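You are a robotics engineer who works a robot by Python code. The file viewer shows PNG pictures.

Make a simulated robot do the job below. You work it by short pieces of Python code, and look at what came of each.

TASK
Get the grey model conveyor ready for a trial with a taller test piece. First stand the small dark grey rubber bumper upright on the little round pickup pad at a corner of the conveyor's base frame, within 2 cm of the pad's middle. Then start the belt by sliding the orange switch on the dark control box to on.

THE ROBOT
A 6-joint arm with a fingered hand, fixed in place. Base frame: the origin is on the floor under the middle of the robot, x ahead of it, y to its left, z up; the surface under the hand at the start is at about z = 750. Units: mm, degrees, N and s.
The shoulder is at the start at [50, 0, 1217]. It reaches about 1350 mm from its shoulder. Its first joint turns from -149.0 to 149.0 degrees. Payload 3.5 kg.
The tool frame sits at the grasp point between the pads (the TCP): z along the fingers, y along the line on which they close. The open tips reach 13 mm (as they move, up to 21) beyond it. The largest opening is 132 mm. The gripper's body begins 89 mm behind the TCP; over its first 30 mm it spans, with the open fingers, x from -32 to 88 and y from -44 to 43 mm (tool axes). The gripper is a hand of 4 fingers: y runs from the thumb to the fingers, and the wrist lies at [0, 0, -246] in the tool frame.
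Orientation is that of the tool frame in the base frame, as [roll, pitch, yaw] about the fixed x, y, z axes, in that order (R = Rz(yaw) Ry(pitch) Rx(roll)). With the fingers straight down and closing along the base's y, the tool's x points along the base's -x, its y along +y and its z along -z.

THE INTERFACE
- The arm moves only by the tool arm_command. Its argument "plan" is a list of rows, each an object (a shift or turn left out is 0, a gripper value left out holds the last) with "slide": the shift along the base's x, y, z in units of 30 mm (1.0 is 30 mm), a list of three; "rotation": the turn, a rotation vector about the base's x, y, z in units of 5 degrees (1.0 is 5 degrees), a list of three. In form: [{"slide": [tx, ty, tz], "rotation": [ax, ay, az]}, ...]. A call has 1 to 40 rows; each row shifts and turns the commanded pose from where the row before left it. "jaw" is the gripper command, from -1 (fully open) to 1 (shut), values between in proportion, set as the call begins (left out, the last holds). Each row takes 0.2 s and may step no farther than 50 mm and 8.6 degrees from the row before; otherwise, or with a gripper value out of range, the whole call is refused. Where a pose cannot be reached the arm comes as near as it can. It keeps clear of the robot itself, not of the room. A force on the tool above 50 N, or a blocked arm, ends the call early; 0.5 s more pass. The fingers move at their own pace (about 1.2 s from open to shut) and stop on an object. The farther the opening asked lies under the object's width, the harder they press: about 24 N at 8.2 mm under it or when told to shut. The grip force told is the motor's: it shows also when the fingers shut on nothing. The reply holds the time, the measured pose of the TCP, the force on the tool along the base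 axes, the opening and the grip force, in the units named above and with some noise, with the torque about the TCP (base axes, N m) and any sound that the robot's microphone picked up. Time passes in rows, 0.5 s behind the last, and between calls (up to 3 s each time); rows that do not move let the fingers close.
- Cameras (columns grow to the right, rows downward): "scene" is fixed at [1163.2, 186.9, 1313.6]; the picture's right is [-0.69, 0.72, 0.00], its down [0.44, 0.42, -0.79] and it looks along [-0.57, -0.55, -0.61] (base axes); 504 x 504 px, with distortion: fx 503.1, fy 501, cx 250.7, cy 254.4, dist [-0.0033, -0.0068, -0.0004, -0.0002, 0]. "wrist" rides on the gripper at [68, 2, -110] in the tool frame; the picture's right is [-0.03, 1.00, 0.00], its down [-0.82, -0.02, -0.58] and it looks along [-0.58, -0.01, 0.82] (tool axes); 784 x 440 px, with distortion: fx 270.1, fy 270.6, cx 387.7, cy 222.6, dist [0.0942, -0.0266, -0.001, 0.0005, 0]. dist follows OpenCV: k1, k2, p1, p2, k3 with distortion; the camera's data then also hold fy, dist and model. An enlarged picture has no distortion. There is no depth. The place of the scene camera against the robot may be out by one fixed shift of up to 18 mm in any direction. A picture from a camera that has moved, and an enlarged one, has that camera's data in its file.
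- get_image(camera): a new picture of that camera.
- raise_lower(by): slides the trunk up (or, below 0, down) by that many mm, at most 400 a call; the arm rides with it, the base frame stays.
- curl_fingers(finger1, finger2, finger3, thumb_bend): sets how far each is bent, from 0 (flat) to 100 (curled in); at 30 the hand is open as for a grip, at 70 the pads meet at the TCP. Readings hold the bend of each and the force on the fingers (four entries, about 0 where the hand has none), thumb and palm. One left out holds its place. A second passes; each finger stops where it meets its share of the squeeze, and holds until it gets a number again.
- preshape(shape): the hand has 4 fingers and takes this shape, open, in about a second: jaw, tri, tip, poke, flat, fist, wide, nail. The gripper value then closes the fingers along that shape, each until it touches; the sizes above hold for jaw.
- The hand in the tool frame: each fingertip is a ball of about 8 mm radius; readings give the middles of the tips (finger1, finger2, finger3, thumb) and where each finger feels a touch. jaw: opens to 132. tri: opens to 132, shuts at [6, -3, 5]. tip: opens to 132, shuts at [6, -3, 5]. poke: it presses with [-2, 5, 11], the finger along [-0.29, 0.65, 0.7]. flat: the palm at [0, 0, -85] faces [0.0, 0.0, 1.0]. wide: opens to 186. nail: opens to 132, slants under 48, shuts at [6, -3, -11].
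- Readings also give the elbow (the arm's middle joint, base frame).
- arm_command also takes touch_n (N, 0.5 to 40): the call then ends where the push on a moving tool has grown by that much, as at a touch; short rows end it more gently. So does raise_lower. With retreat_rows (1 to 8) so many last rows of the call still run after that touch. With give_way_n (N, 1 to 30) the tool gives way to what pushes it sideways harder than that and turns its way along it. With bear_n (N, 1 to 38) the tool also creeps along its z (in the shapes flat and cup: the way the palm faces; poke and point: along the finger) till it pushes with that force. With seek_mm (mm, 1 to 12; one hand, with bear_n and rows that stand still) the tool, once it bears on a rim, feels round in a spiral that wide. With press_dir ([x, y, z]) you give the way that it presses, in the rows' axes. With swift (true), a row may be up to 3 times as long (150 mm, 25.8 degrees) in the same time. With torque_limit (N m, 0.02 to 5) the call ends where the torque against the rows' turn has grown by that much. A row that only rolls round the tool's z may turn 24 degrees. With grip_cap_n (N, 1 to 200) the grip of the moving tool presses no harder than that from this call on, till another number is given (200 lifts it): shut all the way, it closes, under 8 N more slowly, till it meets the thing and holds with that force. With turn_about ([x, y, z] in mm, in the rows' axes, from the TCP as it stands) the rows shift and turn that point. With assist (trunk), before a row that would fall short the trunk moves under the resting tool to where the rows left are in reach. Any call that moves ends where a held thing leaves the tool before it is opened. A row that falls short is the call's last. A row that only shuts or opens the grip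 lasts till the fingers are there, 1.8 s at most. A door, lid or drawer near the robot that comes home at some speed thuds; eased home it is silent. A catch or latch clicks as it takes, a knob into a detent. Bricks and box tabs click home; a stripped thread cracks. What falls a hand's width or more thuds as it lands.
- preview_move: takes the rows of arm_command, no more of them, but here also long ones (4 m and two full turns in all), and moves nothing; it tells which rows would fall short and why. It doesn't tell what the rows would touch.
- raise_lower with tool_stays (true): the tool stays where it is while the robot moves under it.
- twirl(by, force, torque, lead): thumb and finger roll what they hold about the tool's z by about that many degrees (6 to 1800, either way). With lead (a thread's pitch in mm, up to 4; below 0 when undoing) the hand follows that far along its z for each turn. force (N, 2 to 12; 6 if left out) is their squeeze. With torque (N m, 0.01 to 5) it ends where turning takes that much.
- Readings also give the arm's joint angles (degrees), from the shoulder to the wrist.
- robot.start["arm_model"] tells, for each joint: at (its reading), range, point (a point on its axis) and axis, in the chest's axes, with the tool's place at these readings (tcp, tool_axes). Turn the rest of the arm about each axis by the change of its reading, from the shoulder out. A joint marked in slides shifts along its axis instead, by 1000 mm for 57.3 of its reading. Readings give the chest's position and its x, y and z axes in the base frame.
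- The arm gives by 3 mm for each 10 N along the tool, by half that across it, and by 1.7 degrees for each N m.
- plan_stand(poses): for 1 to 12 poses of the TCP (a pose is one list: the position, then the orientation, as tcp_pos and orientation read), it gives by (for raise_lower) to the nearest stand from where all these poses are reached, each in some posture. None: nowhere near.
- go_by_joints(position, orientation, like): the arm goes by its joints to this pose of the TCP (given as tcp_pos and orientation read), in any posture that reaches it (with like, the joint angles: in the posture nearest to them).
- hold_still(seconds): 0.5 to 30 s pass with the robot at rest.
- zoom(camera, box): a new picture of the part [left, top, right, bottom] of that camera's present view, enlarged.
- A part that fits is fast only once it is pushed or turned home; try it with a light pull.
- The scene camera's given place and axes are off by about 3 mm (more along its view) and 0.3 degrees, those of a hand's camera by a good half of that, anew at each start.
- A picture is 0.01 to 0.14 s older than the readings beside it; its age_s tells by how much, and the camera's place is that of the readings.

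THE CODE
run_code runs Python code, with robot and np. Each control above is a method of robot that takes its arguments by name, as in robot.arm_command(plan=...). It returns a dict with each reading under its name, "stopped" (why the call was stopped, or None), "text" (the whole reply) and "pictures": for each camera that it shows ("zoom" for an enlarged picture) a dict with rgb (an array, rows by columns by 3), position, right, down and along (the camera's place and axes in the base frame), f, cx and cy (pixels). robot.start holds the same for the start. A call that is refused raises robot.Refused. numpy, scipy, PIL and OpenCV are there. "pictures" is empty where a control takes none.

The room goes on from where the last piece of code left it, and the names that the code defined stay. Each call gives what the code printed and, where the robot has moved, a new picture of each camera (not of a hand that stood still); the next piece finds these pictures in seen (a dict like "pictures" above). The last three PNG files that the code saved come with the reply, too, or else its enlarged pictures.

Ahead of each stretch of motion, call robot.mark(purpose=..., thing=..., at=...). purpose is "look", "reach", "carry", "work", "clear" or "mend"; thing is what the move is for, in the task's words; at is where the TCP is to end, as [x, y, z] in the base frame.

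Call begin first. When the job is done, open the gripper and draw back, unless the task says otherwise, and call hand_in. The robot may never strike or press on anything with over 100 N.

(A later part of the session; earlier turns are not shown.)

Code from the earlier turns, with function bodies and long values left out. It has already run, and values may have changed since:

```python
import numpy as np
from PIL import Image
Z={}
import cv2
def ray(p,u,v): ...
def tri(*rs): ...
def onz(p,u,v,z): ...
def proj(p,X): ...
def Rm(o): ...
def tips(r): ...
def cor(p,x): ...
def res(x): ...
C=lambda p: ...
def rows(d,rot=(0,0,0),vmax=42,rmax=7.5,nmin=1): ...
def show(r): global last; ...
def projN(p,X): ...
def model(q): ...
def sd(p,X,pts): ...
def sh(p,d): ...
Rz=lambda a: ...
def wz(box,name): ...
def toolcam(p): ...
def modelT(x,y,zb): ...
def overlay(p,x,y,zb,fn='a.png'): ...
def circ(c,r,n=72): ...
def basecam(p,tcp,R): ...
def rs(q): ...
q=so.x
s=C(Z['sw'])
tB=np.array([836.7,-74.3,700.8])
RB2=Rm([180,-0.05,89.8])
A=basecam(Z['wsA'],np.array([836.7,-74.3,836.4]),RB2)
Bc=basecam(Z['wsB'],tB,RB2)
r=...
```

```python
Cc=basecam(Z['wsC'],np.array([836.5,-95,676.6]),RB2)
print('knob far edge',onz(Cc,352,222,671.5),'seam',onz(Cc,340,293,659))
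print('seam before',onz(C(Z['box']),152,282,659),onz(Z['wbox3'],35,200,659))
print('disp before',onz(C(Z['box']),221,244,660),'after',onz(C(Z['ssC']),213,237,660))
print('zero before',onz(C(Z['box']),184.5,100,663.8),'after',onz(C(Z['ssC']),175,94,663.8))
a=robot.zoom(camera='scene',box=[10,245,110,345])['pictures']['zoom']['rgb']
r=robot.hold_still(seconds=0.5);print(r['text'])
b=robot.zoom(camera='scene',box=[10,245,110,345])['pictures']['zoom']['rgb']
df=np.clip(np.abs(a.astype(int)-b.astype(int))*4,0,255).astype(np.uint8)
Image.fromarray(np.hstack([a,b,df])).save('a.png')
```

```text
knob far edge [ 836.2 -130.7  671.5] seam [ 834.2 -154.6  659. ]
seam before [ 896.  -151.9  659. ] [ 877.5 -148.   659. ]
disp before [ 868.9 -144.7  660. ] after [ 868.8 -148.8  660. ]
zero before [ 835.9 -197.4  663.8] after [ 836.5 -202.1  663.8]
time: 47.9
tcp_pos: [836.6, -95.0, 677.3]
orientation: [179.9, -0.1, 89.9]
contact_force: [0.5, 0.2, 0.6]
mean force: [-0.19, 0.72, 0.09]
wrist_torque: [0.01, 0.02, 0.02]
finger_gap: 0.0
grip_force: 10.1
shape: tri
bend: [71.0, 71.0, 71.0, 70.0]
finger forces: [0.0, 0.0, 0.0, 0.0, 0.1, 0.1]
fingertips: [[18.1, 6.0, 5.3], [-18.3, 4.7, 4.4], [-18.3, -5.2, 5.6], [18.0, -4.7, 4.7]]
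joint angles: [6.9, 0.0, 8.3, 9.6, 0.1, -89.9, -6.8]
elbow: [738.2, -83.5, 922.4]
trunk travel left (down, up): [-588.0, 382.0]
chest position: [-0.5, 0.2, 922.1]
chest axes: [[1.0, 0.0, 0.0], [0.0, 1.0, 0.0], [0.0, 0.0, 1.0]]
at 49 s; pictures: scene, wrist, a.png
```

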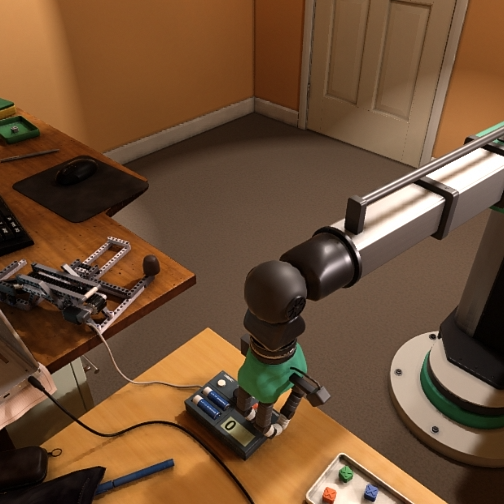

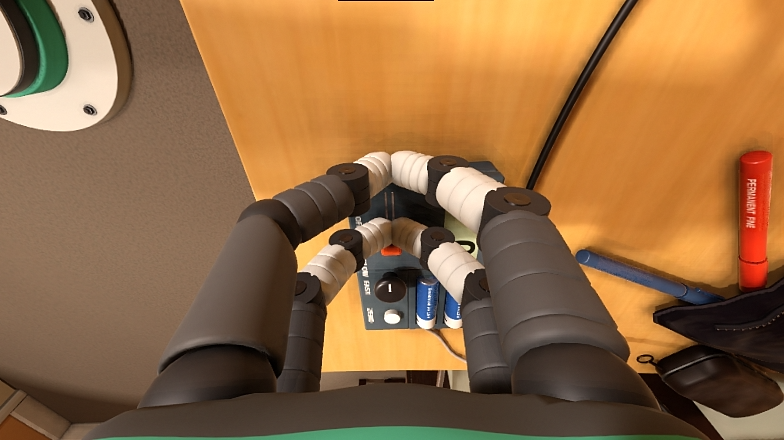

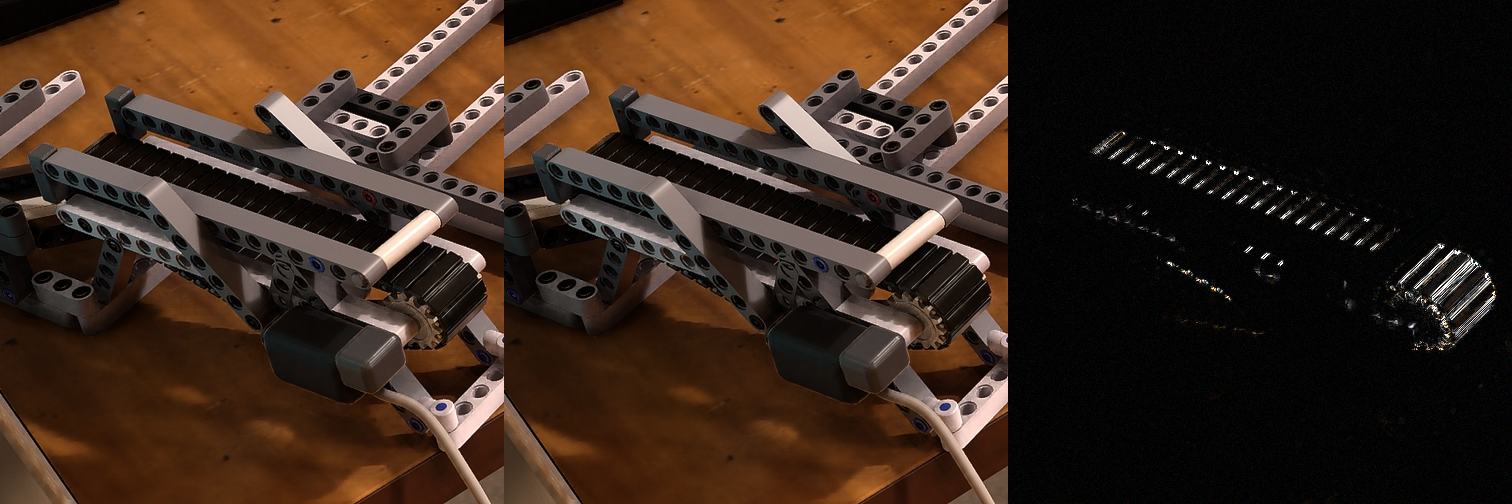

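```python
robot.mark(purpose='clear',thing='orange switch',at=[797,-55,837])
r=robot.raise_lower(by=160);print(r['tcp_pos'],r['stopped'])
r=robot.arm_command(plan=rows([-40,40,0],nmin=5),jaw=-1.0);show(r)
f1=robot.zoom(camera='scene',box=[180,360,300,480])['pictures']['zoom']
f2=robot.zoom(camera='scene',box=[110,235,194,319])['pictures']['zoom']
a=robot.zoom(camera='scene',box=[10,245,110,345])['pictures']['zoom']['rgb']
robot.hold_still(seconds=0.5)
b=robot.zoom(camera='scene',box=[10,245,110,345])['pictures']['zoom']['rgb']
df=np.clip(np.abs(a.astype(int)-b.astype(int))*4,0,255).astype(np.uint8)
im=f2['rgb'].copy();P=projN(sh(C(f2),q[7:]),circ(q[:3],q[3]));cv2.polylines(im,[P.round().astype(np.int32)],True,(0,255,0),1)
Image.fromarray(np.hstack([f1['rgb'],im,df])).save('a.png')
```

```text
[835.7, -95.6, 836.4] None
time: 53.6
tcp_pos: [796.7, -54.5, 836.2]
orientation: [179.9, 0.0, 89.9]
contact_force: [0.3, -0.1, -0.1]
wrist_torque: [-0.02, -0.01, 0.0]
finger_gap: 131.4
grip_force: 0.0
shape: tri
bend: [30.0, 30.0, 30.0, 30.0]
finger forces: [0.0, 0.0, 0.1, 0.0, 0.0, 0.0]
fingertips: [[17.9, 74.2, 5.6], [-17.3, 74.1, 5.0], [-17.9, -73.9, 5.0], [17.5, -73.7, 4.7]]
joint angles: [4.2, 0.0, 7.0, 8.3, 0.0, -89.9, -4.2]
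elbow: [696.0, -46.9, 1083.1]
joints allow a turn about the tool's z of: [170.0, -160.0]
trunk travel left (down, up): [-748.0, 222.0]
chest position: [-0.9, 0.7, 1082.6]
chest axes: [[1.0, 0.0, 0.0], [0.0, 1.0, 0.0001], [0.0, -0.0001, 1.0]]
at 57 s; pictures: scene, wrist, a.png
```

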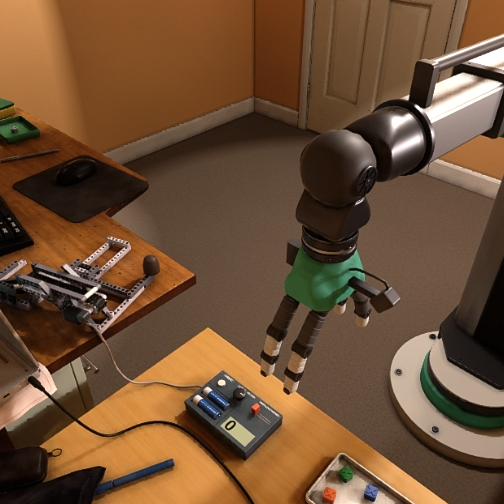

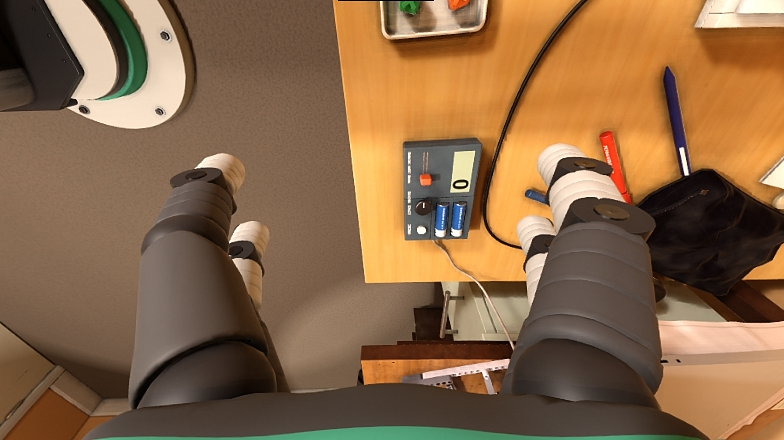

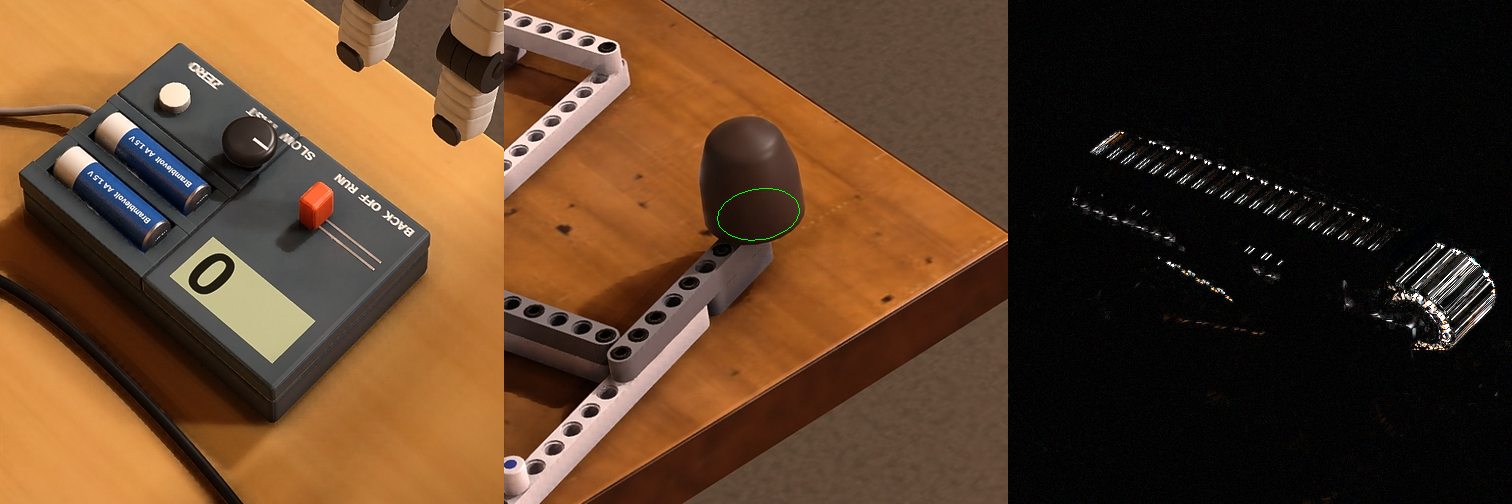

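Request:
hand_in()

```text
Handed in.
```

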